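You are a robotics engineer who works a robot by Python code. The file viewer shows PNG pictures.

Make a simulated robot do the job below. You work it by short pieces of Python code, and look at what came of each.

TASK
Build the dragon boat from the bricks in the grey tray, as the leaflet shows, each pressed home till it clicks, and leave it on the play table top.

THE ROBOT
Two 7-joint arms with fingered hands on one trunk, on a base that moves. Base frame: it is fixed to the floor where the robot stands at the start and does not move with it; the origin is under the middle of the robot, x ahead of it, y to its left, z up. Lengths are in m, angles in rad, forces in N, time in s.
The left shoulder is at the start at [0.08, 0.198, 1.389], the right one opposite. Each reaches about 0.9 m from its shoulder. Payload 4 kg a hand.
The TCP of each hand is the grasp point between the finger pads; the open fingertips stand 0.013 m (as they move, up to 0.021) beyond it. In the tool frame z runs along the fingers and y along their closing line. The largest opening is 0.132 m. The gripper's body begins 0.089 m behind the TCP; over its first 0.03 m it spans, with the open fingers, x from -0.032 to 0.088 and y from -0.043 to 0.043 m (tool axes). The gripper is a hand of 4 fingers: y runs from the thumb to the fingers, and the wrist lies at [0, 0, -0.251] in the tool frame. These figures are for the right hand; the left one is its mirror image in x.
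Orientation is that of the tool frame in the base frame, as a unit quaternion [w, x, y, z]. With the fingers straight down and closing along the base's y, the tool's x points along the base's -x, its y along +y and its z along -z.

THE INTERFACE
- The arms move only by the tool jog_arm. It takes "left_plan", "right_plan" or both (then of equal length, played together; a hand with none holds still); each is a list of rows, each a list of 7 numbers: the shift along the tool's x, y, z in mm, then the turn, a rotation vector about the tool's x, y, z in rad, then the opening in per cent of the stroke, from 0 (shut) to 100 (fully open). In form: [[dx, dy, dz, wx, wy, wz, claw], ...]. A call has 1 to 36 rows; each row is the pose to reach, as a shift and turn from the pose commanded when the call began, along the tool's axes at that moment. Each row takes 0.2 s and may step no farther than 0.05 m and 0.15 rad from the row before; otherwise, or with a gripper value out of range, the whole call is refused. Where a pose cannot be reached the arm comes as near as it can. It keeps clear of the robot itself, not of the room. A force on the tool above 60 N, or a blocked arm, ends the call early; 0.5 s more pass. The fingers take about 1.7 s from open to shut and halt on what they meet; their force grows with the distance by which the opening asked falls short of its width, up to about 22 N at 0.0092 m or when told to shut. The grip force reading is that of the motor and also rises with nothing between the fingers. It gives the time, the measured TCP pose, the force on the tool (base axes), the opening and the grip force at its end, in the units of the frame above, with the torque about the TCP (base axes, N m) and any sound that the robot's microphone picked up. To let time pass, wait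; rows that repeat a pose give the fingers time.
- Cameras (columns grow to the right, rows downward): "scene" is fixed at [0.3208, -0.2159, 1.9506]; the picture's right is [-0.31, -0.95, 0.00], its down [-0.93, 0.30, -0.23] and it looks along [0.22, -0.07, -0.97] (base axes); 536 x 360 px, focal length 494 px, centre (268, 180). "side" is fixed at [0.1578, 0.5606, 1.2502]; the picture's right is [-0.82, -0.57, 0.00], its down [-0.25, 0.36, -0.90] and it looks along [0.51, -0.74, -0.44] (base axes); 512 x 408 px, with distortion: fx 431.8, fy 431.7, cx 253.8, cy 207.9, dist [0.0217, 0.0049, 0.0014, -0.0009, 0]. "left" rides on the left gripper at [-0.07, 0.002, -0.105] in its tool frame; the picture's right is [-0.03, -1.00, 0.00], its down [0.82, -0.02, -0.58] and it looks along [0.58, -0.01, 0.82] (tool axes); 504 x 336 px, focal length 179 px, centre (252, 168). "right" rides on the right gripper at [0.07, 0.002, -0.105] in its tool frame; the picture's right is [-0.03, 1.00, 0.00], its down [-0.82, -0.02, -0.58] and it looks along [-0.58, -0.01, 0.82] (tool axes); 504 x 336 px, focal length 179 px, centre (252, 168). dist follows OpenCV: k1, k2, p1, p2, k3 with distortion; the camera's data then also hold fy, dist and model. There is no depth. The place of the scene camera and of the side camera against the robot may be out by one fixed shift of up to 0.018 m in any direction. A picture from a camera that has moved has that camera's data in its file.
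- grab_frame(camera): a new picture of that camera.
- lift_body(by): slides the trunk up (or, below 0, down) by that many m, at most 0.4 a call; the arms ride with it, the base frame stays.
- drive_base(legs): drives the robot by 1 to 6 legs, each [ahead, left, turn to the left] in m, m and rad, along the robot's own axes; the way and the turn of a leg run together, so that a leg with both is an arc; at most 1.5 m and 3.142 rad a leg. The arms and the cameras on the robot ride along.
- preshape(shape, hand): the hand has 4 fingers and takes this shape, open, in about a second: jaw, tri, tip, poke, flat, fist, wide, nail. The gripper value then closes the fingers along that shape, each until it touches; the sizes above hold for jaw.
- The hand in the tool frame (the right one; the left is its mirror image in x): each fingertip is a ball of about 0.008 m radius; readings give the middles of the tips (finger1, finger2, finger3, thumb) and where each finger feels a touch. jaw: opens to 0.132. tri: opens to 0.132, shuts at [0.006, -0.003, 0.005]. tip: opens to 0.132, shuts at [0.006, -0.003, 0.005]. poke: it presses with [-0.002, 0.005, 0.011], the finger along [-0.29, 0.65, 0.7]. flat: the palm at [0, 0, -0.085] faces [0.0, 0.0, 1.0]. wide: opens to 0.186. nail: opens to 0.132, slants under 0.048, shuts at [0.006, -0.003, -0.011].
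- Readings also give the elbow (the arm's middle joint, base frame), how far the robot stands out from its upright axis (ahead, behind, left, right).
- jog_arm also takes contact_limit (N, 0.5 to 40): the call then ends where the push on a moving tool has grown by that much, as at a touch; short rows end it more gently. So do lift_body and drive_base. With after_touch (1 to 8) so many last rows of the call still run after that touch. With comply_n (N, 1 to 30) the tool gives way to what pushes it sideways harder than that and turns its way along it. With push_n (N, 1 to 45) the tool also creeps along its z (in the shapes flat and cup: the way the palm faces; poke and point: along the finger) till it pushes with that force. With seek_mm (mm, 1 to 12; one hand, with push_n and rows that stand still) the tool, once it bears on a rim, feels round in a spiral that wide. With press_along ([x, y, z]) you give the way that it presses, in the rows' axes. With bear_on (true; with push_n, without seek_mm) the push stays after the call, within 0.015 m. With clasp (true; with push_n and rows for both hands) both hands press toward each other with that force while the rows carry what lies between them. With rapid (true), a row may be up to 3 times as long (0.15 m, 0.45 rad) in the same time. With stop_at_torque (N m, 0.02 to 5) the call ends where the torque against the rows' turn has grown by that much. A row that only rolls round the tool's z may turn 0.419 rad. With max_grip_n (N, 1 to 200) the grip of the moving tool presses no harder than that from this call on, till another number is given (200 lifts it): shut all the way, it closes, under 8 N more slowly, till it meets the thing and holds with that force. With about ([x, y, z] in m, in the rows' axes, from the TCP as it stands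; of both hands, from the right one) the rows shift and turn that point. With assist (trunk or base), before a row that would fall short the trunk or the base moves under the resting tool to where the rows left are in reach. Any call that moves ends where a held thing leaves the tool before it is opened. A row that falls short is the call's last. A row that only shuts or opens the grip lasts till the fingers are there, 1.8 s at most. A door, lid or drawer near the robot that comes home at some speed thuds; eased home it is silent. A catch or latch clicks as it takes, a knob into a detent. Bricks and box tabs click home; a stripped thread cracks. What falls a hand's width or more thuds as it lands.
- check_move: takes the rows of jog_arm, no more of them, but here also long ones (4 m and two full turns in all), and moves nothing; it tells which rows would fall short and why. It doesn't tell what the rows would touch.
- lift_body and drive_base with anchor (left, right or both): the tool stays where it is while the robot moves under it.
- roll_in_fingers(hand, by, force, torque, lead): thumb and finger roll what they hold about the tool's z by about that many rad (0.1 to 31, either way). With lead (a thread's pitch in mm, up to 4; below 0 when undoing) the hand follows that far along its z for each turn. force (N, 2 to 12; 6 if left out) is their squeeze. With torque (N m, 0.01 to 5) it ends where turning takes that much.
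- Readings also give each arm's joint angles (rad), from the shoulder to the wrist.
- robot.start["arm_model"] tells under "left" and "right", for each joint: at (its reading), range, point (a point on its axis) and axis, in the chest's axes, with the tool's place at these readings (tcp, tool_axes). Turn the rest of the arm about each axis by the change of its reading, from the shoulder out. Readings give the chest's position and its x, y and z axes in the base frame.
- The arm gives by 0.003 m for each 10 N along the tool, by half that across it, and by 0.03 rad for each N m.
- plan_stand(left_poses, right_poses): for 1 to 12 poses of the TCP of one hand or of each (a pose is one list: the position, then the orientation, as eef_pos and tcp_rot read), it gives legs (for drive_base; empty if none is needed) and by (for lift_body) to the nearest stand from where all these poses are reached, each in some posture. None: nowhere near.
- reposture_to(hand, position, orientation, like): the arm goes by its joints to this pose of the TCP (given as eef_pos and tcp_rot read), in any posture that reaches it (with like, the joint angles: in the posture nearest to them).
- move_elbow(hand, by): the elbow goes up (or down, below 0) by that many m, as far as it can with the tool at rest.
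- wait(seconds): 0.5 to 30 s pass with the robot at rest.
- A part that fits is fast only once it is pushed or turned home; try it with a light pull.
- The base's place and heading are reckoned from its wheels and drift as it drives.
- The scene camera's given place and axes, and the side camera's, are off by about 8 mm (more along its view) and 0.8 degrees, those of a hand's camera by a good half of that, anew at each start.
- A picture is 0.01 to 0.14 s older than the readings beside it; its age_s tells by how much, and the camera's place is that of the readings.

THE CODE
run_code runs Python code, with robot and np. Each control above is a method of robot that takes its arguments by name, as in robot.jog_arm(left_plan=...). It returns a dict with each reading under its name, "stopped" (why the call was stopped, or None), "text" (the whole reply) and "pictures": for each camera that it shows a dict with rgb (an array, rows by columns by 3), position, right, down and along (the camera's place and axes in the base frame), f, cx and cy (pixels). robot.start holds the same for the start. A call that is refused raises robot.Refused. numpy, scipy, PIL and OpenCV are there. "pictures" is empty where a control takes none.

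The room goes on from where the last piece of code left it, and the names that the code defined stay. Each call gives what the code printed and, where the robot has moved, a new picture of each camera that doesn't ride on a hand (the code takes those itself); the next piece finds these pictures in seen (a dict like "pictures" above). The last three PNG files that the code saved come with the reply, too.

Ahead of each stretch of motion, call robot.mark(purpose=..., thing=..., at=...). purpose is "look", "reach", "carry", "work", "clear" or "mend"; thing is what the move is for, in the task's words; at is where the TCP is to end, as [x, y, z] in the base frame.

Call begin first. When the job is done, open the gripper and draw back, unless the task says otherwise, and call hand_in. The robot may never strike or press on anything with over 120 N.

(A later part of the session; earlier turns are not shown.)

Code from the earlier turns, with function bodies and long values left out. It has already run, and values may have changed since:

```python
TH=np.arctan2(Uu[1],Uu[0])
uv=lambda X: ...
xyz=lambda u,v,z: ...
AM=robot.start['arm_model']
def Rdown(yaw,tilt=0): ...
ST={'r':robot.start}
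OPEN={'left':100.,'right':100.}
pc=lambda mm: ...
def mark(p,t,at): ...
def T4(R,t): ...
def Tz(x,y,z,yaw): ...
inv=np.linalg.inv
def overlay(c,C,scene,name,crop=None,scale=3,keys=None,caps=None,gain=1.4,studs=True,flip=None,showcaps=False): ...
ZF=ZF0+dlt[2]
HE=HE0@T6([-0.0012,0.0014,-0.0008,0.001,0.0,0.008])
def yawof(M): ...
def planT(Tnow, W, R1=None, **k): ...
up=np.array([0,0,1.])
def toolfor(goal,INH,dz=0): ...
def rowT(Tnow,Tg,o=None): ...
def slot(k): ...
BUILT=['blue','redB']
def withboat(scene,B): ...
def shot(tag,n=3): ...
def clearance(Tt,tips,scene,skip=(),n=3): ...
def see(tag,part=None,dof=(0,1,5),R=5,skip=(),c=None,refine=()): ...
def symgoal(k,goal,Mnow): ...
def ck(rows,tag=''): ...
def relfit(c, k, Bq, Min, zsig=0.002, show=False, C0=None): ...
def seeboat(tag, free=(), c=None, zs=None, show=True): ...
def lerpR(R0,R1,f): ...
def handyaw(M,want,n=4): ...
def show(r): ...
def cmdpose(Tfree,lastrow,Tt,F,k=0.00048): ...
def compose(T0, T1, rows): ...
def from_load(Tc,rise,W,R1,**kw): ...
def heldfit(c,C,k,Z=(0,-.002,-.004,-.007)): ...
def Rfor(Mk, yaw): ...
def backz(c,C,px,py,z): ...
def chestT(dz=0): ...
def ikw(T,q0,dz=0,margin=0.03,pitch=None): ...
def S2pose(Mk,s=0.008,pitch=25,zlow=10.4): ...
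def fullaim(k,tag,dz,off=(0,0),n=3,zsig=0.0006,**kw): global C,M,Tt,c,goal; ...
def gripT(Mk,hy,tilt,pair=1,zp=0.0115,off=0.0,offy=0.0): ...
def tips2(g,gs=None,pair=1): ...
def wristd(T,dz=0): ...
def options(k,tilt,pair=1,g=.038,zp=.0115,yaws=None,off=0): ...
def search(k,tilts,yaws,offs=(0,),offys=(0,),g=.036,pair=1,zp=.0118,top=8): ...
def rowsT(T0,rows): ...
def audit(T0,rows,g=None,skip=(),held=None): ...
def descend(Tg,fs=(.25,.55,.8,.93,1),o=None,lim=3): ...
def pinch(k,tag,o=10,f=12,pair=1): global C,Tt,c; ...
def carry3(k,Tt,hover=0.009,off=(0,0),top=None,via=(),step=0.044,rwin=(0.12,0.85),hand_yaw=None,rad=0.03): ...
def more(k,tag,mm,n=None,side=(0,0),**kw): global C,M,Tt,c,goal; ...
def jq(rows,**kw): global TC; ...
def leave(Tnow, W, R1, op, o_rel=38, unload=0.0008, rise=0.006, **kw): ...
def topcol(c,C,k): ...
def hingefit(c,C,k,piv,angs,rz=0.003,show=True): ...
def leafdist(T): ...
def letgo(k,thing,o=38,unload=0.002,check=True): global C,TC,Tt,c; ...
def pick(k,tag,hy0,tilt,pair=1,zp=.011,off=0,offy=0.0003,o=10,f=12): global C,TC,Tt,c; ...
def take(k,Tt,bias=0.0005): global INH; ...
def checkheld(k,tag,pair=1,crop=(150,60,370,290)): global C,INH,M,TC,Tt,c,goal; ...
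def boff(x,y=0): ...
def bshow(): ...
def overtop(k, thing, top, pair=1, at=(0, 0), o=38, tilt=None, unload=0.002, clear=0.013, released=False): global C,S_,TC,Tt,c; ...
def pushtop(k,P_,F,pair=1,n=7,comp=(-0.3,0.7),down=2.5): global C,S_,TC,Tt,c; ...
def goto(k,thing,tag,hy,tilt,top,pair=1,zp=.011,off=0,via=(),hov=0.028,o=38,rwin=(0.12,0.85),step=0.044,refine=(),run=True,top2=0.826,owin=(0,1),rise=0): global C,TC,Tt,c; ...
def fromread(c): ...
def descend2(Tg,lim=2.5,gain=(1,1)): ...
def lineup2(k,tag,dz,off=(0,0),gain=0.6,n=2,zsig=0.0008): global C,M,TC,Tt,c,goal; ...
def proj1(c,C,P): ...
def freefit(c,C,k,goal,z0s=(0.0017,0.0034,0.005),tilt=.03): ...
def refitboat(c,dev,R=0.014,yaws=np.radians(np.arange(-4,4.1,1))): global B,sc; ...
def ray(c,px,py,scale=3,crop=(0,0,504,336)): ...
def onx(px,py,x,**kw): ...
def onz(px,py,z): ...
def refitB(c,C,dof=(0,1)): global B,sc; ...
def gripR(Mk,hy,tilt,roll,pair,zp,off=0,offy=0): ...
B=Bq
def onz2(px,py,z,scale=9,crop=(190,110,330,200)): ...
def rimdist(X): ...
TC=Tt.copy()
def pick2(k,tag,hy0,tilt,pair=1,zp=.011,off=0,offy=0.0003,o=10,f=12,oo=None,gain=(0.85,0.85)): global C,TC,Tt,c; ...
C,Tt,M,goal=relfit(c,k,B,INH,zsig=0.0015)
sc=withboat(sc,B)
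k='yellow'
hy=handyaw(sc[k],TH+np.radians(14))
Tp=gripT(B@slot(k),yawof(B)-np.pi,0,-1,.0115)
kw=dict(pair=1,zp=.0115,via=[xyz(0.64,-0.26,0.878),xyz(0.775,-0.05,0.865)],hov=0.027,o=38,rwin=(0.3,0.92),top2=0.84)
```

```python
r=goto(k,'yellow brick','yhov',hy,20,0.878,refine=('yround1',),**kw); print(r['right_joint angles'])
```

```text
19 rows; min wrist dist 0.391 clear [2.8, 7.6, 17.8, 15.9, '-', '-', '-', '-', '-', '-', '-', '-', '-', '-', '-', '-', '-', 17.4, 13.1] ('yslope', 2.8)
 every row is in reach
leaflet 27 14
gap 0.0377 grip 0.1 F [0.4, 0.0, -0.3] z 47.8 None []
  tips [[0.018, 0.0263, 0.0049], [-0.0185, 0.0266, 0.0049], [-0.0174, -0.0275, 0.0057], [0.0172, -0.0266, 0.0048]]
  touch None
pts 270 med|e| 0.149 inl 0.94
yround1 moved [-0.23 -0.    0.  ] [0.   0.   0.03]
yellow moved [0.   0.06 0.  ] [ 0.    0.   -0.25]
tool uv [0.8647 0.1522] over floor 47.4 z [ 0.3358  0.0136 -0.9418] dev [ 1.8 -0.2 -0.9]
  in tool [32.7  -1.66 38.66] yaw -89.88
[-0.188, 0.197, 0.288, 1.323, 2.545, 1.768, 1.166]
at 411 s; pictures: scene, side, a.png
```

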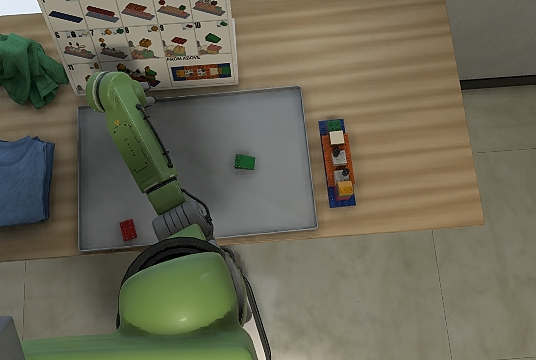

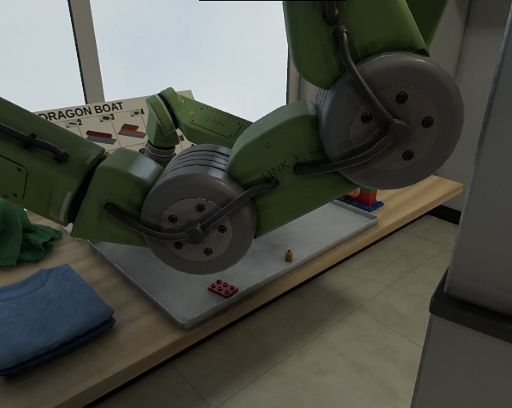

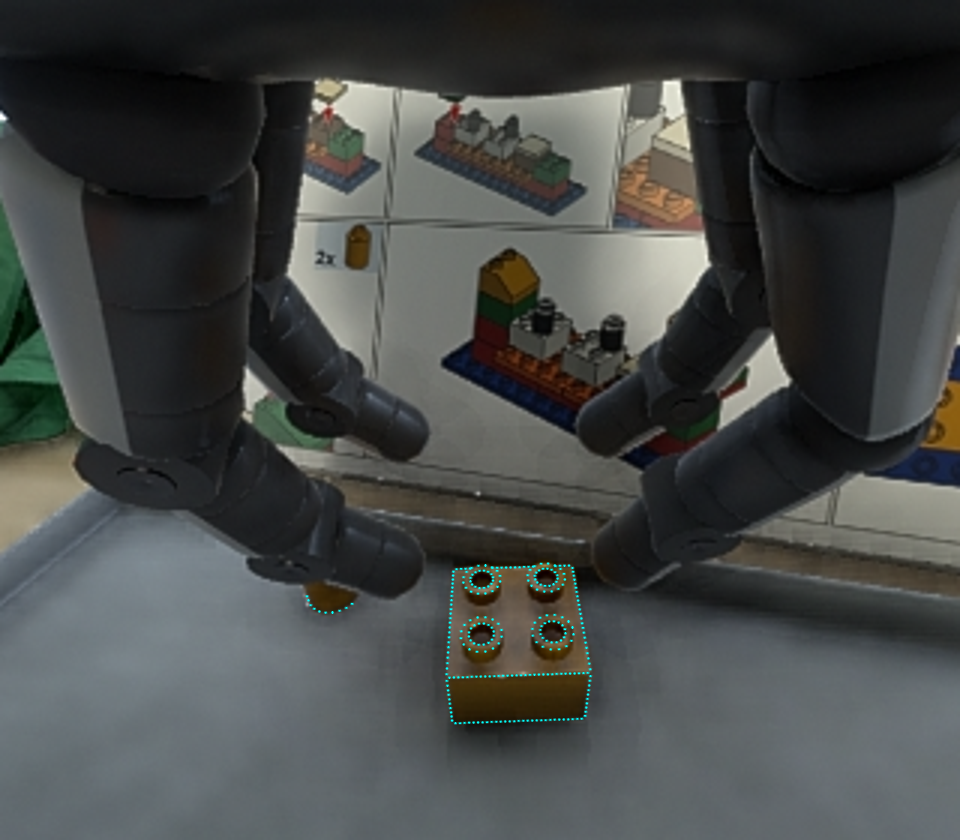

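```python
r=pick2(k,'ygrip',hy,20,pair=1,zp=.0118)
```

```text
[('rim', 2.7), ('yround1', 6.4)]
gap 0.0377 grip 0.0 F [-0.4, -0.1, 0.3] z 24.8 None []
  tips [[0.018, 0.0263, 0.0049], [-0.0185, 0.0266, 0.0049], [-0.0174, -0.0275, 0.0057], [0.0172, -0.0266, 0.0048]]
  touch None
pts 276 med|e| 0.163 inl 0.97
yellow moved [-0.04  0.03  0.  ] [ 0.    0.   -0.19]
tool uv [0.8623 0.1504] over floor 24.1 z [ 0.3458  0.0105 -0.9382] dev [ 2.4  0.5 -0.1]
  in tool [22.48 -0.32 17.43] yaw -89.72
pivot error in tool [-0.4  0.1 -1.3]
gap 0.0219 grip 11.0 F [-0.5, 0.4, -0.3] z 24.9 None []
  tips [[0.0178, 0.0211, 0.0053], [-0.0182, 0.0057, 0.0012], [-0.018, -0.0061, 0.0011], [0.0183, -0.021, 0.0051]]
  touch [[0.018, 0.0158, 0.0043], None, None, [0.0185, -0.016, 0.005]]
pts 262 med|e| 0.174 inl 0.93
yellow moved [ 0.    0.02 -0.01] [-0.01  0.12  0.1 ]
tool uv [0.8627 0.1497] over floor 23.5 z [ 0.3452  0.0085 -0.9385] dev [ 2.6 -0.2 -0.8]
  in tool [22.42  0.39 16.84] yaw -89.82
pivot in part [ 0.3  0.1 12.6]
at 413 s; pictures: scene, side, a.png
```

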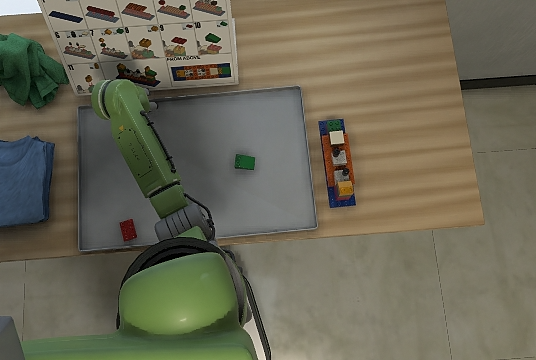

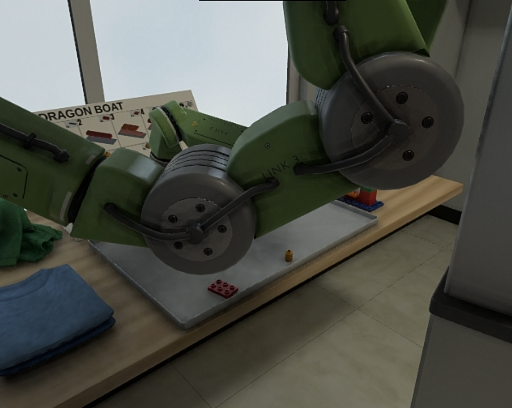

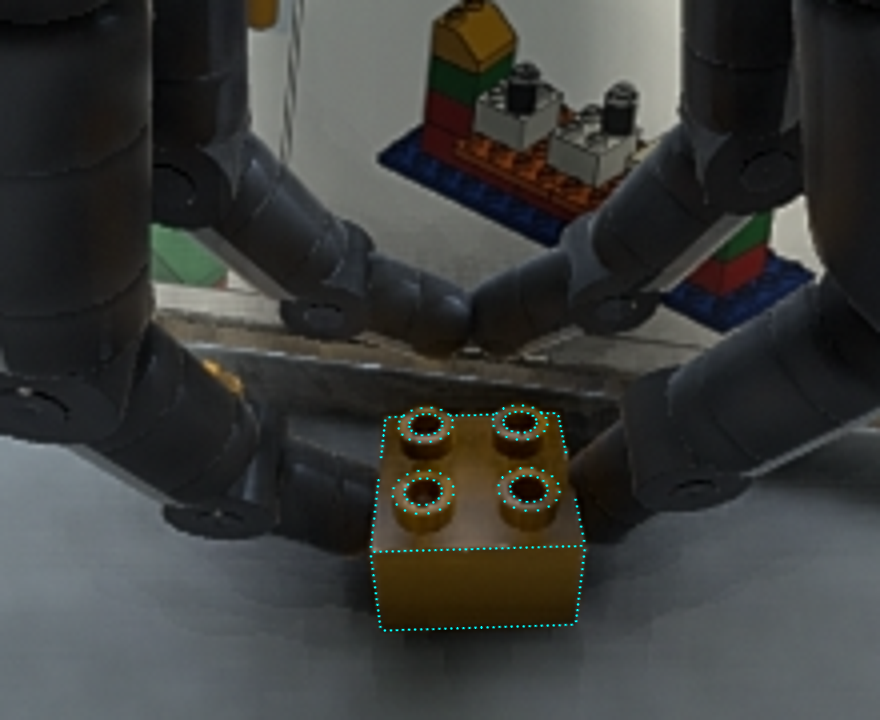

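```python
take(k,Tt)
rows,Xg=carry3(k,Tt,hover=0.018,off=(0.002,0),step=0.044,top=B[2,3]+0.0448+0.024+0.031,via=[xyz(0.83,-0.06,0)],rwin=(0.12,0.85))
audit(Tt,rows,g=0.028); Ts=rowsT(Tt,rows); print(min(leafdist(T) for T in Ts))
if min(wristd(T) for T in Ts)>0.365:
    mark('carry','yellow brick',Xg); r=jq(rows); print(r['right_joint angles'])
    e=checkheld(k,'yover',pair=1,crop=(150,20,360,230)); bshow()
```

```text
INH [22.43  0.39 16.83]
top 0.861 hand yaw -0.2
under ['-', '-', '-', '-', '-', '-', '-', '-', '-', '-', '-', '-', 66, 27, 8, 1]
16 rows; min wrist dist 0.431 clear [10.3, '-', '-', '-', '-', '-', '-', '-', '-', '-', '-', '-', '-', '-', 23.0, 17.7] ('rim', 10.3)
 every row is in reach
18
gap 0.0216 grip 12.0 F [-1.0, -0.5, -0.5] z 81.2 None []
  tips [[0.0178, 0.0211, 0.0053], [-0.0182, 0.0057, 0.0012], [-0.018, -0.0061, 0.0011], [0.0183, -0.021, 0.0051]]
  touch [[0.017, 0.0162, 0.0052], None, None, [0.0182, -0.0162, 0.0043]]
[0.969, 0.08, 0.442, 1.388, 2.705, 2.023, 0.19]
yover tool in boat [96.47 -3.31 84.24] dev [ 0.7 -1.9 -0.5] {'blue': (163, 0.13), 'orangeL': (326, 0.12), 'green2': (45, 0.29), 'brown': (86, 0.15), 'tile': (192, 0.19), 'yellow': (262, 0.17)}
   slip [-0.05  0.05 -0.1 ] [-0.39 -0.08  0.39]
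   vs goal [ 2.85  1.17 15.88] [-0.67  0.22  0.37]
   in boat axes: off [ 1.17 -2.85 15.88] turn [0.22 0.67 0.37]
at 417 s; pictures: scene, side, a.png
```

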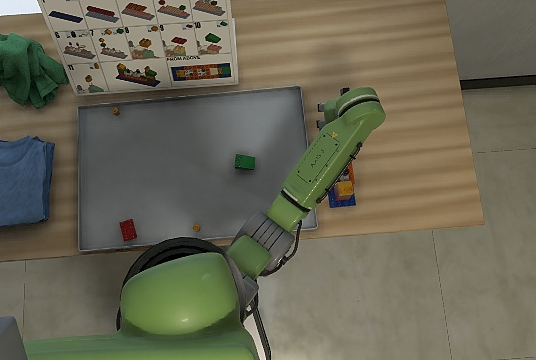

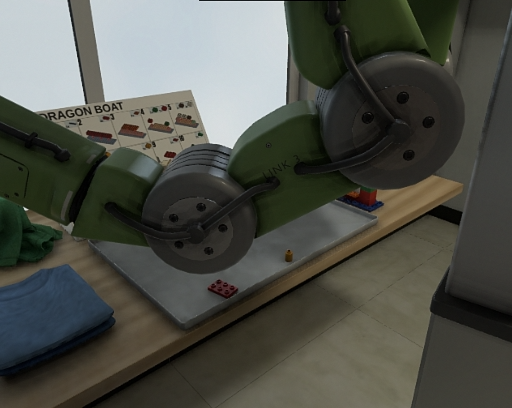

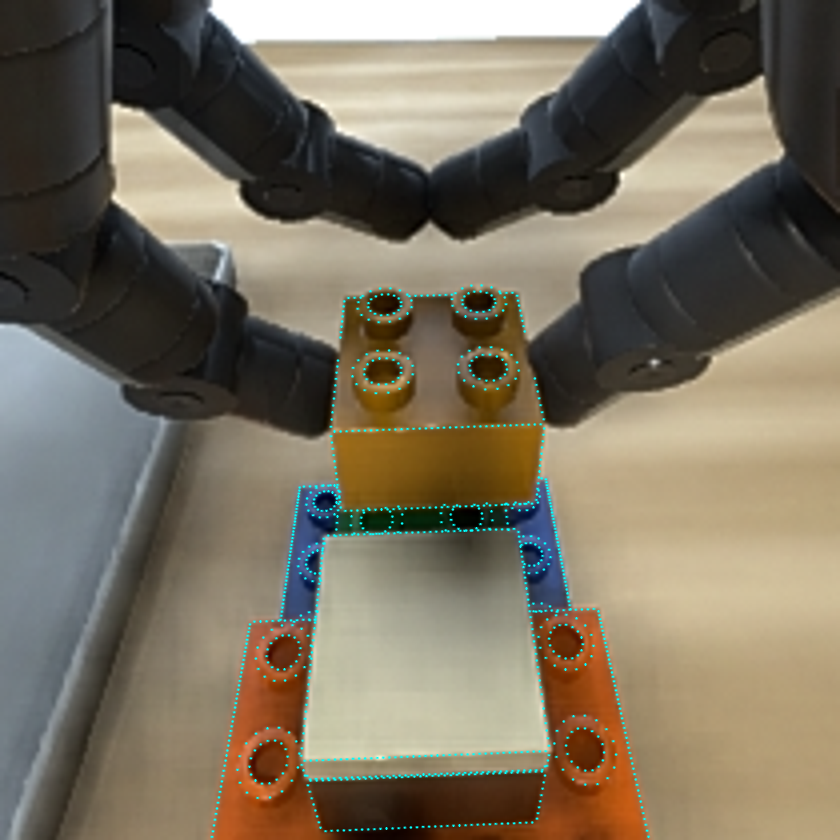

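```python
INH=inv(Tt)@M
d_,w_=lineup2(k,'yline',0.0062,off=(0.0011,0),gain=0.8,zsig=0.001,n=4)
```

```text
move in boat [-0.06  2.2   0.  ] 9.68
gap 0.0216 grip 12.2 F [-0.5, -0.4, -0.1] z 71.1 None []
  tips [[0.0178, 0.0211, 0.0053], [-0.0182, 0.0057, 0.0012], [-0.018, -0.0061, 0.0011], [0.0183, -0.021, 0.0051]]
  touch [[0.0176, 0.0162, 0.0047], None, None, [0.0178, -0.0152, 0.0044]]
yline tool in boat [95.81 -0.81 75.27] dev [ 0.2 -2.3 -0.3] {'blue': (147, 0.12), 'orangeL': (352, 0.12), 'brown': (93, 0.14), 'tile': (197, 0.2), 'black1': (9, 0.97), 'yellow': (230, 0.18)}
   slip [ 0.02 -0.05  0.04] [ 0.06 -0.06 -0.05]
   vs goal [0.24 0.48 6.94] [-0.6   0.14 -0.19]
   in boat axes: off [ 0.48 -0.24  6.94] turn [ 0.14  0.6  -0.19]
at 418 s; pictures: scene, side
```

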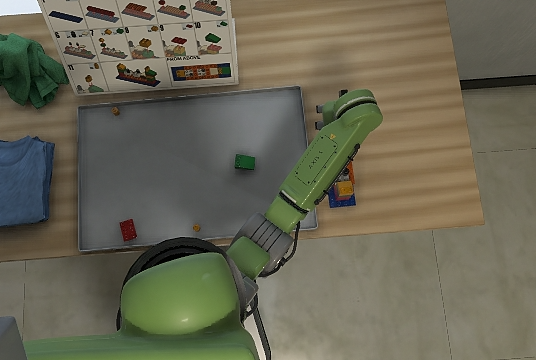

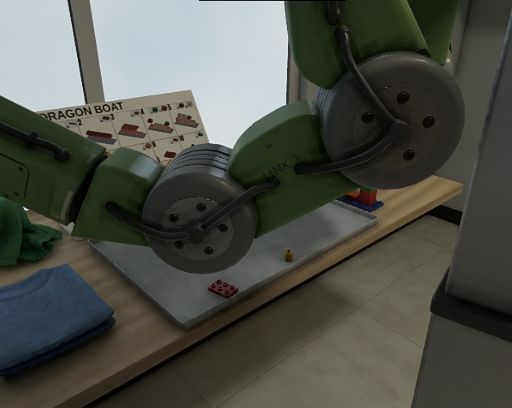

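```python
mark('work','yellow brick',Tt[:3,3]-up*0.0069)
d=Tt[:3,:3].T@(-up); s_=Tt[:3,:3].T@(-0.4*B[:3,0]+0.15*B[:3,1]); o=OPEN['right']
r=jq([list(d*z+s_*g)+[0,0,0,o] for z,g in ((1.2,1),(2.4,1),(3.7,1),(5.0,1))])
c=shot('ydn'); C,Tt,M,goal=relfit(c,k,B,INH,zsig=0.0015); bshow()
```

```text
gap 0.0216 grip 11.7 F [0.3, 1.4, 2.7] z 67.1 None []
  tips [[0.0178, 0.0211, 0.0053], [-0.0182, 0.0057, 0.0012], [-0.018, -0.0061, 0.0011], [0.0183, -0.021, 0.0051]]
  touch [[0.0182, 0.0165, 0.0051], None, None, [0.0184, -0.0148, 0.005]]
ydn tool in boat [95.83 -1.41 72.23] dev [ 1.  -3.1  0.7] {'blue': (143, 0.09), 'orangeL': (360, 0.13), 'white2': (26, 0.74), 'brown': (96, 0.16), 'tile': (200, 0.23), 'black1': (8, 0.86), 'yellow': (228, 0.17)}
   slip [-0.07  0.14  0.31] [ 0.03  0.08 -0.23]
   vs goal [0.78 0.71 4.17] [-0.61  0.23 -0.37]
   in boat axes: off [ 0.71 -0.78  4.17] turn [ 0.23  0.61 -0.37]
at 419 s; pictures: scene, side
```

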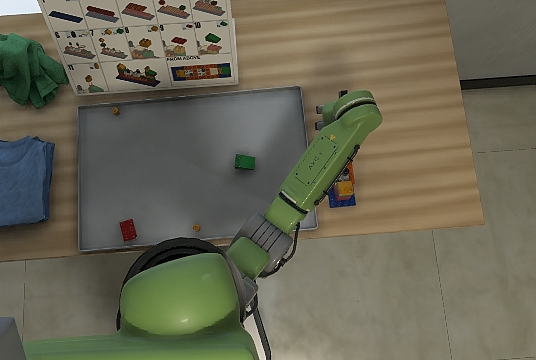

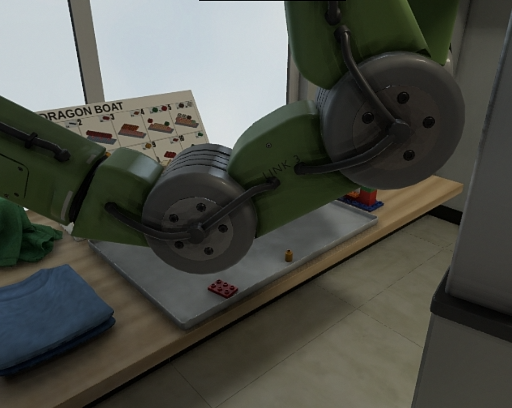

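```python
s_=Tt[:3,:3].T@(-0.65*B[:3,0]+0.7*B[:3,1])
r=jq([list(d*z+s_*g)+[0,0,0,o] for z,g in ((-1.6,.5),(-1.6,1),(-0.4,1),(0.8,1))])
c=shot('ydn2'); C,Tt,M,goal=relfit(c,k,B,INH,zsig=0.0015); bshow()
```

```text
gap 0.0216 grip 12.0 F [0.4, -0.2, 3.8] z 67.6 None []
  tips [[0.0178, 0.0211, 0.0053], [-0.0182, 0.0057, 0.0012], [-0.018, -0.0061, 0.0011], [0.0183, -0.021, 0.0051]]
  touch [[0.018, 0.0162, 0.0044], None, None, [0.0177, -0.0162, 0.0054]]
ydn2 tool in boat [94.66 -0.4  71.42] dev [ 1.8 -2.1  0.4] {'blue': (137, 0.12), 'orangeL': (359, 0.12), 'white2': (33, 0.77), 'brown': (93, 0.13), 'tile': (198, 0.24), 'black1': (14, 0.78), 'yellow': (222, 0.16)}
   slip [-0.   -0.09  0.55] [ 0.34 -0.04  0.12]
   vs goal [-0.09 -0.69  3.6 ] [-0.28 -0.    0.08]
   in boat axes: off [-0.69  0.09  3.6 ] turn [-0.    0.28  0.08]
at 420 s; pictures: scene, side
```

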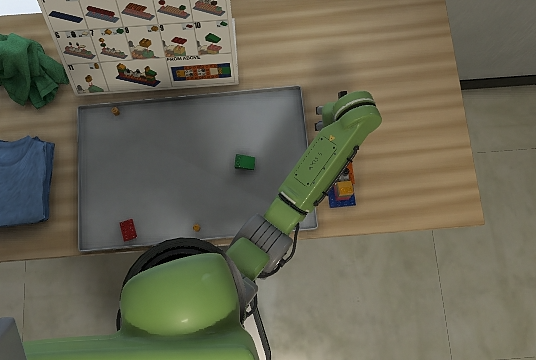

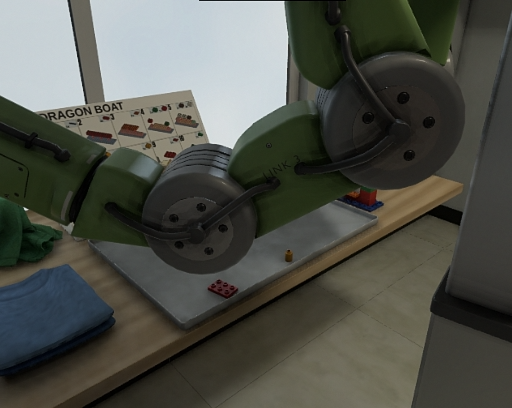

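```python
r=more(k,'ymore',8.5,n=5,side=(0.3,0)); bshow()
```

```text
gap 0.022 grip 12.3 F [-1.5, 0.7, 10.2] z 62.4 None ['heard: click']
  tips [[0.0178, 0.0211, 0.0053], [-0.0182, 0.0057, 0.0012], [-0.018, -0.0061, 0.0011], [0.017, -0.0201, 0.005]]
  touch [[0.0182, 0.0163, 0.0053], None, None, [0.0176, -0.0144, 0.0052]]
ymore tool in boat [94.99 -0.58 67.15] dev [ 0.7 -2.4  0.6] {'blue': (120, 0.1), 'orangeL': (355, 0.12), 'white2': (38, 0.62), 'brown': (98, 0.17), 'tile': (203, 0.24), 'black1': (14, 0.89), 'yellow': (223, 0.2)}
   slip [-0.1  -0.34  1.49] [ 0.24 -0.04  0.21]
   vs goal [ 0.   -0.61  0.26] [-0.39 -0.08  0.13]
   in boat axes: off [-0.61 -0.    0.26] turn [-0.08  0.39  0.13]
at 421 s; pictures: scene, side
```

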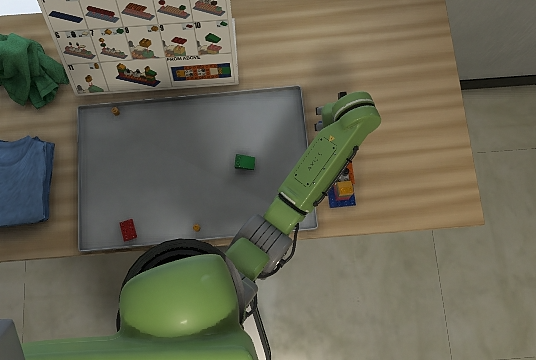

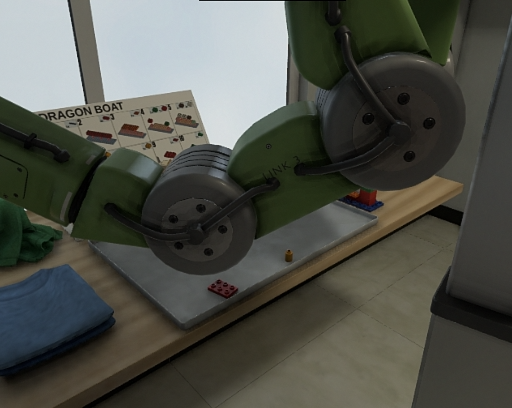

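```python
BUILT.append('yellow'); sc=withboat(sc,B)
S_=letgo('yellow','yellow brick',o=38,unload=0.0013)
k='redplate'; print(uv(sc[k][:3,3]),np.degrees(yawof(sc[k])-TH))
# rise, and start to right the hand on the way
R1=Rdown(yawof(B),np.radians(14)); T1=T4(R1,Tt[:3,3]+up*0.048)
rows=[rowT(TC,T4(lerpR(TC[:3,:3],R1,g),TC[:3,3]+up*z)) for z,g in ((.005,0),(.018,0.05),(.034,.4),(.045,.85),(.048,1))]
audit(TC,rows); print(clearance(T1,tips2(.132),sc))
r=jq(rows)
mark('reach','red plate',sc[k][:3,3])
r=robot.preshape(shape='nail',hand='right'); ST['r']=r; OPEN['right']=100; show(r)
c,C,Tt,S_=seeboat('nailup2',['yellow'],zs=(0,0.0015)); TC=Tt.copy()
overlay(c,C,sc,'a.png',crop=(100,0,400,260),scale=4)
```

```text
gap 0.0376 grip 0.1 F [-0.6, 0.2, 0.0] z 63.9 None []
  tips [[0.0179, 0.0267, 0.0048], [-0.0186, 0.0258, 0.005], [-0.0176, -0.0264, 0.0051], [0.0179, -0.0272, 0.0054]]
  touch None
yellow_free tool in boat [94.66 -0.72 68.66] dev [ 1.2 -1.7  0.8] {'blue': (139, 0.11), 'orangeL': (364, 0.11), 'white2': (37, 0.64), 'brown': (98, 0.17), 'tile': (200, 0.25), 'black1': (16, 1.0), 'yellow': (221, 0.16)}
   yellow vs slot [-0.87 -0.08  0.58] [-0.18  0.37 -0.05]
[0.5543 0.1862 0.7646] 191.40472095556694
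5 rows; min wrist dist 0.483 clear [2.2, 7.5, 19.7, '-', '-'] ('yellow', 2.2)
 every row is in reach
[('yellow', 63.6), ('tile', 69.1), ('brown', 73.3)]
gap 0.038 grip 0.1 F [0.6, 0.1, -0.6] z 113.4 None []
  tips [[0.0179, 0.0267, 0.0048], [-0.0174, 0.0274, 0.006], [-0.0182, -0.0278, 0.0047], [0.0179, -0.0272, 0.0054]]
  touch None
gap 0.1234 grip 0.0 F [-0.7, -0.3, -0.2] z 113.3 None []
  tips [[0.0178, 0.0732, 0.006], [-0.0186, 0.073, 0.0063], [-0.0178, -0.0729, 0.0059], [0.0177, -0.0733, 0.0058]]
  touch None
nailup2 tool in boat [ 95.32  -0.85 116.19] dev [ 0.7 -2.3 -0.1] {'blue': (171, 0.13), 'orangeL': (322, 0.13), 'brown': (56, 0.18), 'tile': (153, 0.16), 'yellow': (218, 0.13)}
   yellow vs slot [-0.77 -0.08  0.79] [-0.22  0.54 -0.01]
at 426 s; pictures: scene, side, a.png
```

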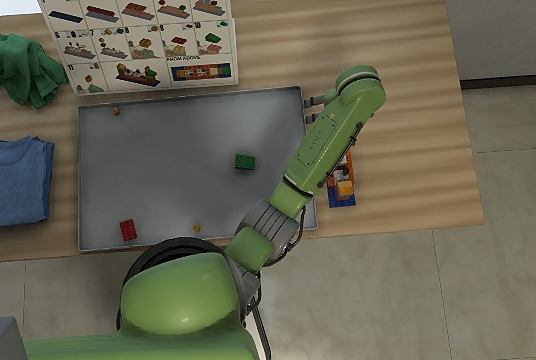

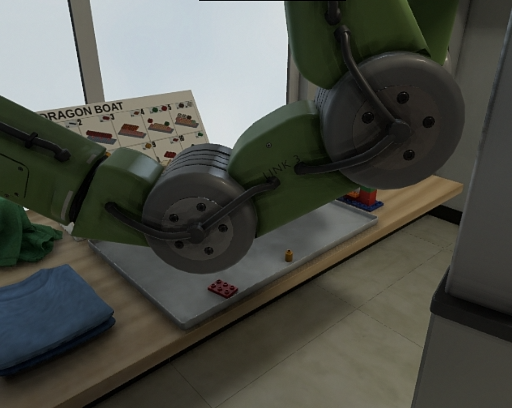

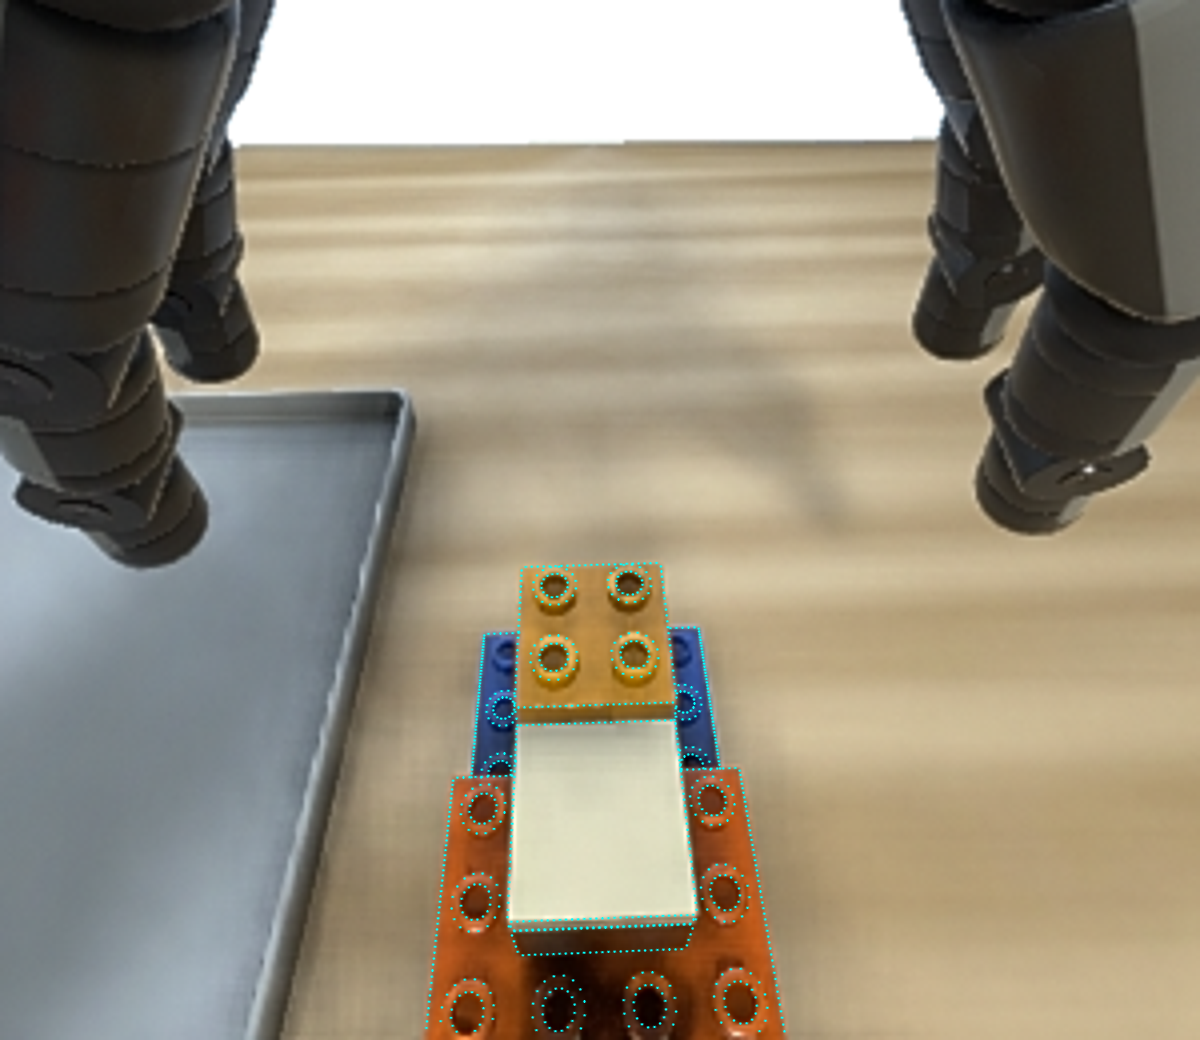

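```python
hy=handyaw(sc[k],TH+np.radians(11),n=2); R=Rdown(hy,0); Tg=T4(R,sc[k][:3,3]+up*(-0.0025)); X=Tg[:3,3]+up*0.034
W=[xyz(0.725,-0.05,0.862),[X[0],X[1],X[2]+0.03],X]
rows=planT(TC,W,R,op=pc(43),rwin=(0.0,0.45),owin=(0,0.7),rad=0.05,step=0.046)
audit(TC,rows); Ts=rowsT(TC,rows); print([round(wristd(T),3) for T in Ts]); ck(rows+[rowT(TC,Tg)],'grip')
print(ikw(Tg,np.array([-.3,0,.5,1.8,2.3,2,1.])))
```

```text
17 rows; min wrist dist 0.365 clear ['-', '-', '-', '-', '-', '-', '-', '-', '-', '-', '-', '-', '-', '-', '-', 15.7, 10.4] ('rim', 10.4)
 every row is in reach
[np.float64(0.485), np.float64(0.478), np.float64(0.466), np.float64(0.45), np.float64(0.436), np.float64(0.426), np.float64(0.42), np.float64(0.411), np.float64(0.396), np.float64(0.381), np.float64(0.37), np.float64(0.365), np.float64(0.365), np.float64(0.37), np.float64(0.381), np.float64(0.393), np.float64(0.398)]
grip every row is in reach
(array([-0.6718, -0.287 ,  0.3134,  1.7643,  2.3359,  2.2468,  1.444 ]), np.float64(8.192479538317835e-07))
at 426 s; pictures: scene, side
```

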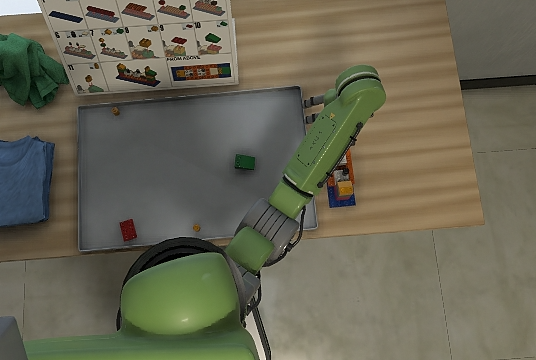

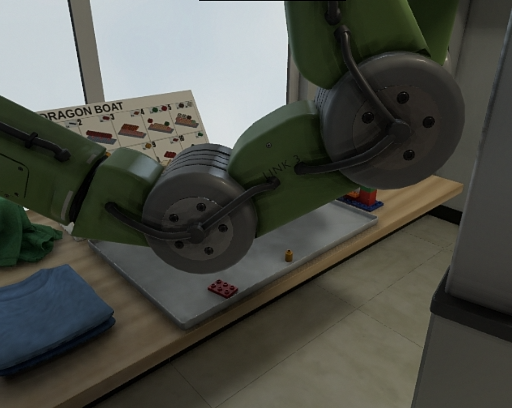

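```python
W=[xyz(0.73,-0.08,0.855),xyz(0.66,0.09,0.83),[X[0],X[1],X[2]+0.022],X]
rows=planT(TC,W,R,op=pc(43),rwin=(0.0,0.45),owin=(0,0.7),rad=0.05,step=0.046)
audit(TC,rows)
mark('reach','red plate',Tg[:3,3]); r=jq(rows); print(r['right_joint angles'])
c=shot('rphov'); C=fromread(c)@HE
c,C,Tt=see('rphov','redplate',c=c); TC=Tt.copy()
overlay(c,C,sc,'a.png',crop=(100,30,420,310),scale=3,studs=True)
```

```text
17 rows; min wrist dist 0.382 clear ['-', '-', '-', '-', '-', '-', '-', '-', '-', '-', '-', '-', '-', '-', '-', 15.7, 10.4] ('rim', 10.4)
 every row is in reach
gap 0.0424 grip 0.1 F [0.2, -0.8, -0.1] z 30.2 None []
  tips [[0.0176, 0.0298, -0.011], [-0.0177, 0.0292, -0.0112], [-0.0184, -0.0292, -0.0109], [0.0177, -0.0295, -0.0104]]
  touch None
[-0.688, -0.281, 0.33, 1.85, 2.199, 2.44, 1.328]
pts 357 med|e| 0.136 inl 0.92
redplate moved [ 0.06 -0.5   0.  ] [ 0.    0.   -0.09]
tool uv [0.5544 0.1899] over floor 30.0 z [ 0.0021 -0.0077 -1.    ] dev [ 0.3  0.4 -0.7]
  in tool [ 1.   -2.85 29.98] yaw 0.05
at 430 s; pictures: scene, side, a.png
```

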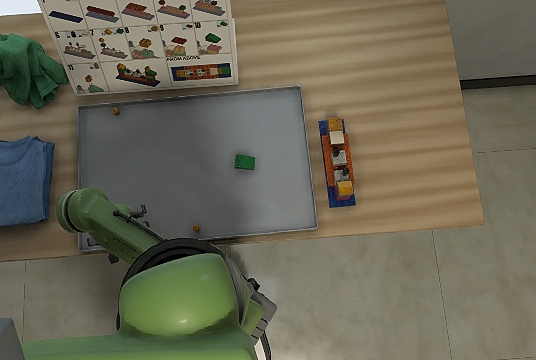

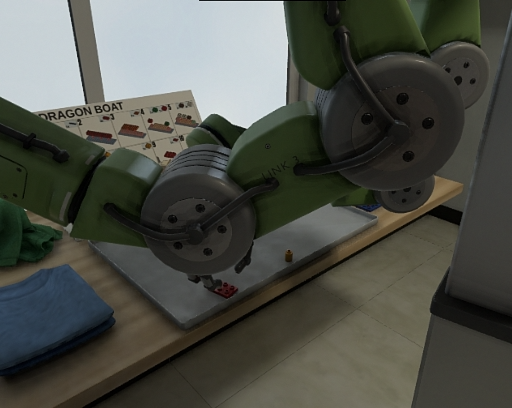

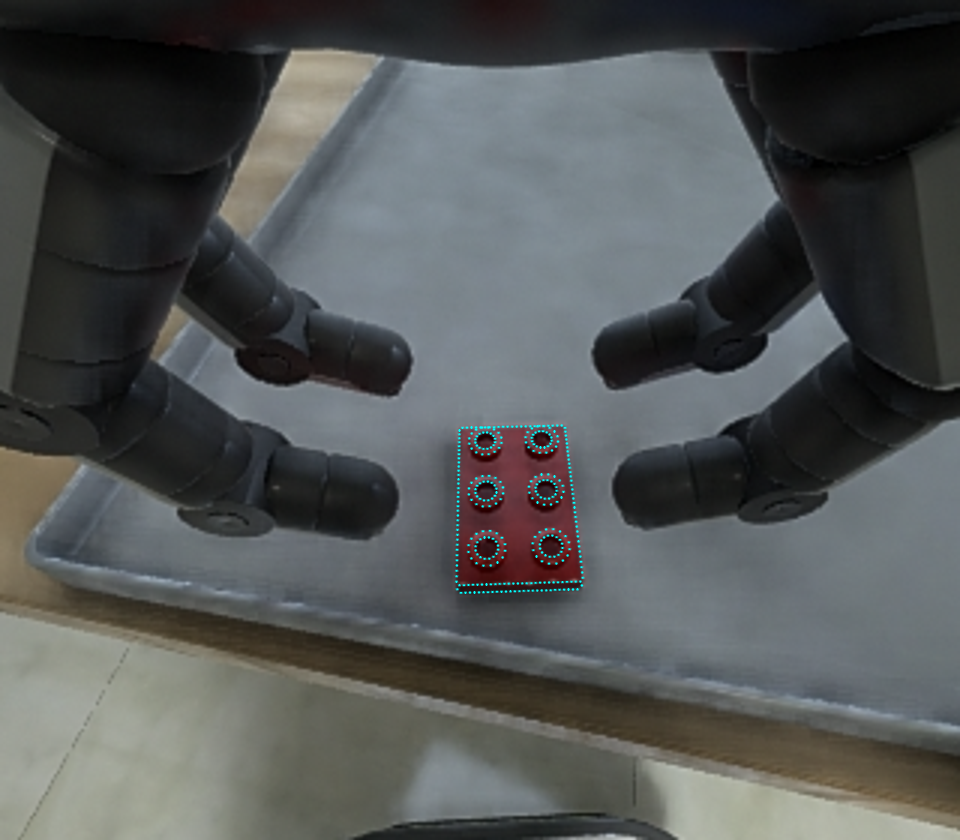

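```python
hy=handyaw(sc[k],TH+np.radians(11),n=2); R=Rdown(hy,0); Tg=T4(R,sc[k][:3,3]+up*0.0015)
r1=np.array(rowT(Tt,Tg)); print(np.round(r1,3))
dv=Tt[:3,:3].T@(-up); z=r1[:3]@dv; lat=r1[:3]-z*dv
r=jq([list(lat*g*0.9+dv*z*f)+list(r1[3:6]*g)+[r1[6]] for f,g in ((.12,.6),(.4,.95),(.7,1),(.92,1),(1,1))])
c,C,Tt=see('rplow','redplate'); TC=Tt.copy()
overlay(c,C,sc,'a.png',crop=(130,50,380,250),scale=4,studs=True)
```

```text
[ 0.995 -2.857 28.482 -0.008  0.002  0.001 32.576]
gap 0.0424 grip 0.0 F [0.1, 0.6, 0.0] z 1.6 None []
  tips [[0.0176, 0.0298, -0.011], [-0.0177, 0.0292, -0.0112], [-0.0184, -0.0292, -0.0109], [0.0177, -0.0295, -0.0104]]
  touch None
pts 322 med|e| 0.134 inl 0.94
redplate moved [0.04 0.04 0.  ] [ 0.    0.   -0.03]
tool uv [0.554  0.1868] over floor 0.9 z [-0.0009  0.0011 -1.    ] dev [ 0.2  0.5 -0.7]
  in tool [-0.07 -0.11  0.89] yaw 0.05
at 431 s; pictures: scene, side, a.png
```

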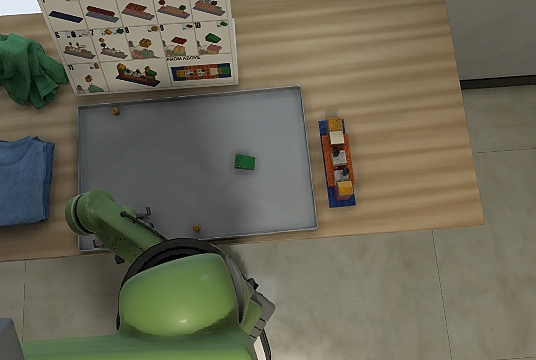

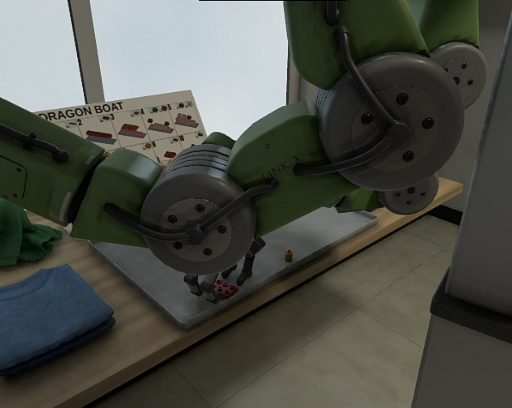

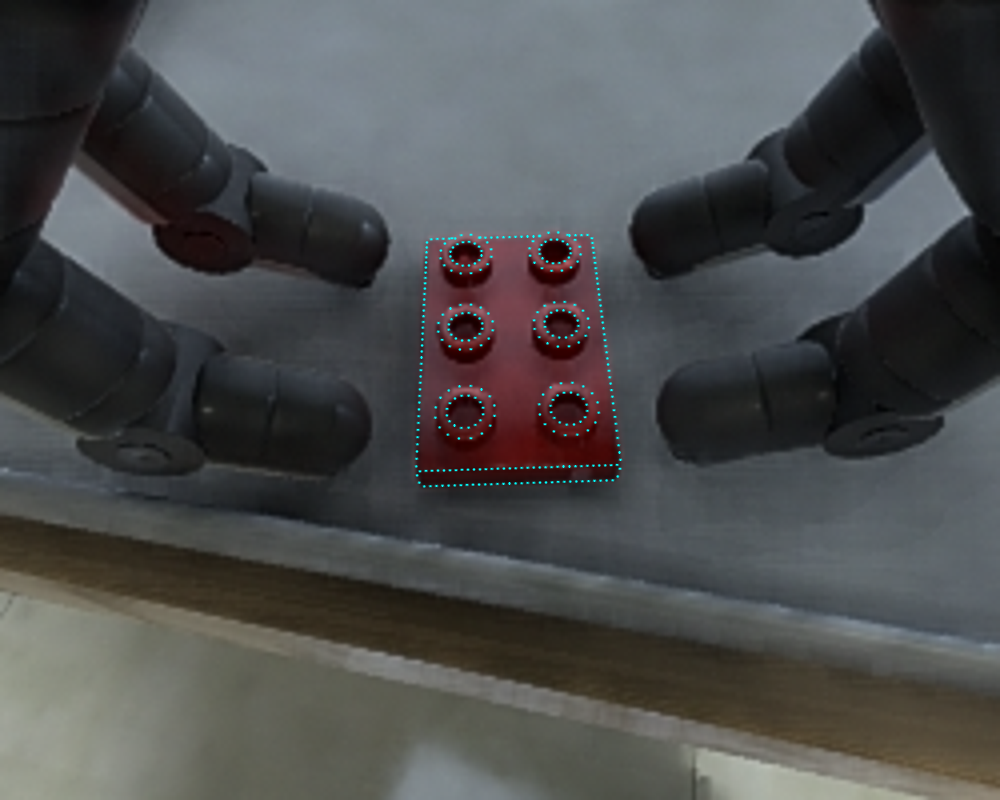

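```python
o=OPEN['right']
r=jq([[0,0,z,0,0,0,o] for z in (2,3.4,3.8,3.8,3.8)],push_n=3)
r=jq([[0,0,0,0,0,0,0]]*3,push_n=3,max_grip_n=5)
c,C,Tt=see('rpgrip','redplate',dof=range(6)); TC=Tt.copy()
overlay(c,C,sc,'a.png',crop=(130,50,380,250),scale=4,studs=True)
```

```text
gap 0.0429 grip 0.2 F [0.1, -0.1, 4.6] z -2.9 None []
  tips [[0.0185, 0.029, -0.0111], [-0.0177, 0.0292, -0.0112], [-0.0184, -0.0292, -0.0109], [0.0186, -0.0295, -0.0114]]
  touch [[0.0189, 0.0251, -0.0028], [-0.0172, 0.0255, -0.0027], [-0.0183, -0.0254, -0.0028], None]
gap 0.0286 grip 5.2 F [-0.5, 0.3, 3.1] z -4.5 None []
  tips [[0.0181, 0.0197, -0.0107], [-0.0183, 0.0205, -0.0102], [-0.0176, -0.0221, -0.0108], [0.0182, -0.0229, -0.0107]]
  touch [[0.0177, 0.0142, -0.0091], [-0.0197, 0.0152, -0.0082], [-0.0174, -0.0161, -0.0091], [0.018, -0.0165, -0.0083]]
pts 292 med|e| 0.133 inl 0.96
redplate moved [ 0.02 -0.03  0.01] [ 0.08 -0.03  0.9 ]
tool uv [0.554  0.1876] over floor -4.1 z [ 0.002   0.0057 -1.    ] dev [ 1.1  0.5 -0.1]
  in tool [ 0.08 -0.84 -4.15] yaw -1.20
at 433 s; pictures: scene, side, a.png
```

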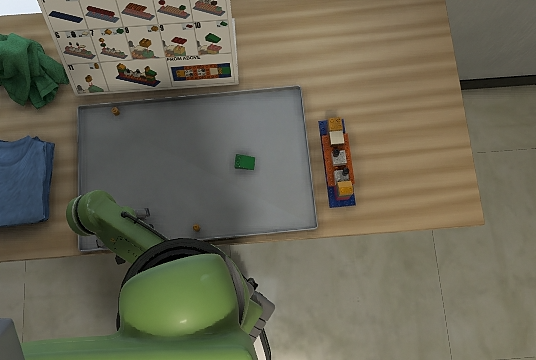

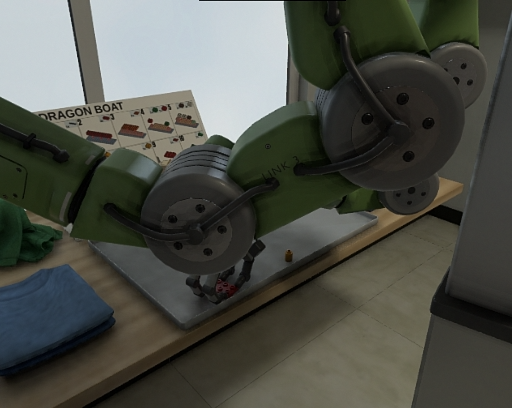

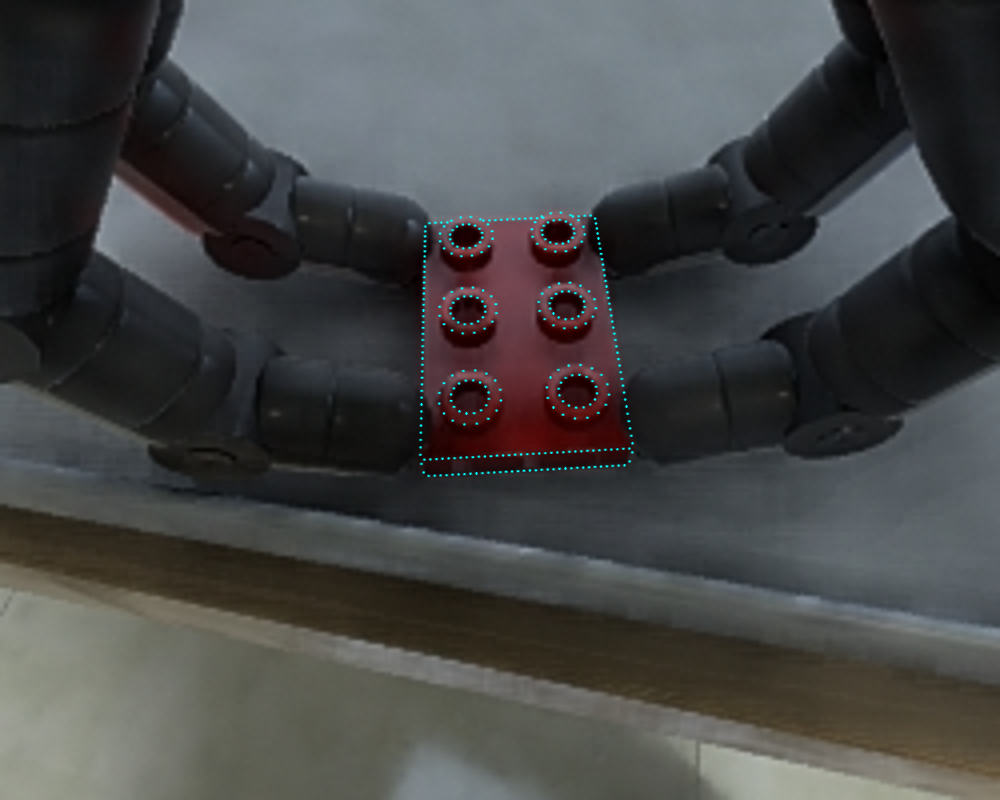

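```python
take(k,Tt)
T1=Tz(0,0,0.016,0)@Tt
rows0=[rowT(Tt,Tz(0,0,z,0)@Tt,0) for z in (0.003,0.009,0.016)]
top=B[2,3]+0.064+0.026-0.004
Mq=Tz(0,0,0,yawof(B)-np.arctan2(-Tt[1,0],-Tt[0,0]))@Tt@INH; goal=symgoal(k,B@slot(k),Mq); Tg=toolfor(goal,INH,0.013); X=Tg[:3,3]; p=T1[:3,3]
W=[[p[0],p[1],ZF+0.04],xyz(0.68,0.06,ZF+0.045),xyz(0.755,-0.15,ZF+0.055),xyz(0.757,-0.27,top),[X[0],X[1],top],X]
rows=rows0+compose(Tt,T1,planT(T1,W,Tg[:3,:3],rwin=(0.1,0.8),rad=0.03,step=0.038))
Ts=rowsT(Tt,rows); print(len(rows),min(wristd(T) for T in Ts)); ck(rows)
print(np.round([(inv(B)@T@INH)[:3,3]*1000 for T in Ts[-9:]],1))
```

```text
INH [ 0.07 -0.84 -4.13]
24 0.3892281548665981
 every row is in reach
[[ 79.3 203.7  61.9]
 [ 86.  167.2  67.2]
 [ 87.2 130.6  75.4]
 [ 88.   94.7  83.7]
 [ 88.4  61.4  89. ]
 [ 88.3  32.7  90.1]
 [ 88.1  10.9  88.7]
 [ 88.    0.1  81.7]
 [ 88.    0.   77. ]]
at 433 s; pictures: scene, side
```

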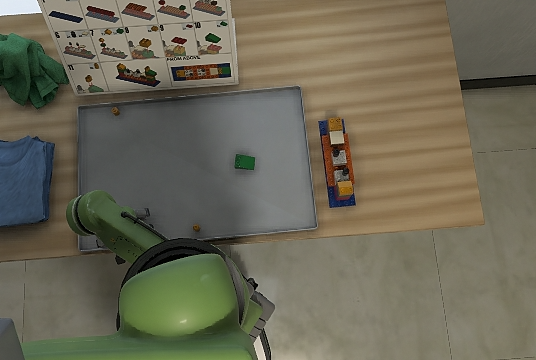

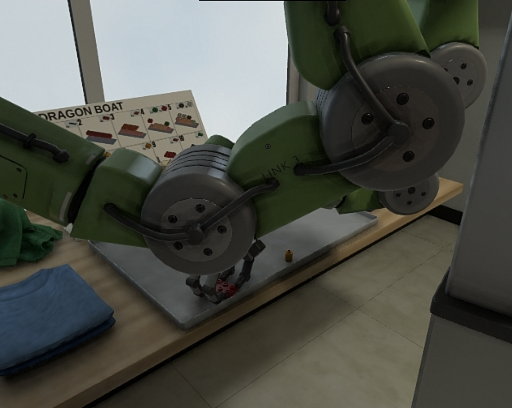

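```python
mark('carry','red plate',X-up*0.013); r=jq(rows); print(r['right_joint angles'])
c=shot('rpover'); C,Tt,M,goal=relfit(c,k,B,INH,zsig=0.002); TC=Tt.copy(); bshow()
overlay(c,C,{**sc,k:M},'a.png',crop=(130,20,380,250),scale=4,studs=True)
```

```text
gap 0.0266 grip 5.0 F [-0.3, 0.0, -0.2] z 67.9 None []
  tips [[0.0182, 0.0184, -0.0115], [-0.0176, 0.0198, -0.0115], [-0.0183, -0.0215, -0.0121], [0.0187, -0.0233, -0.0119]]
  touch [[0.0183, 0.0133, -0.0052], [-0.0202, 0.015, -0.0044], [-0.0164, -0.0162, -0.0038], [0.0228, -0.0168, -0.0046]]
[0.852, 0.309, 0.384, 1.134, 2.293, 2.313, 0.096]
rpover tool in boat [90.98 -1.76 73.08] dev [-0.2 -2.1  1.1] {'blue': (134, 0.15), 'orangeL': (433, 0.15), 'white2': (123, 0.21), 'brown': (56, 0.2), 'tile': (168, 0.22), 'black1': (29, 0.48), 'yellow': (65, 0.29), 'redplate': (274, 0.15)}
   slip [-0.2  -0.09 -3.4 ] [-0.13 -0.23  0.76]
   vs goal [-3.1   2.53  9.81] [ 0.09 -0.4   1.31]
   in boat axes: off [ 3.1  -2.53  9.81] turn [-0.09  0.4   1.31]
at 439 s; pictures: scene, side, a.png
```

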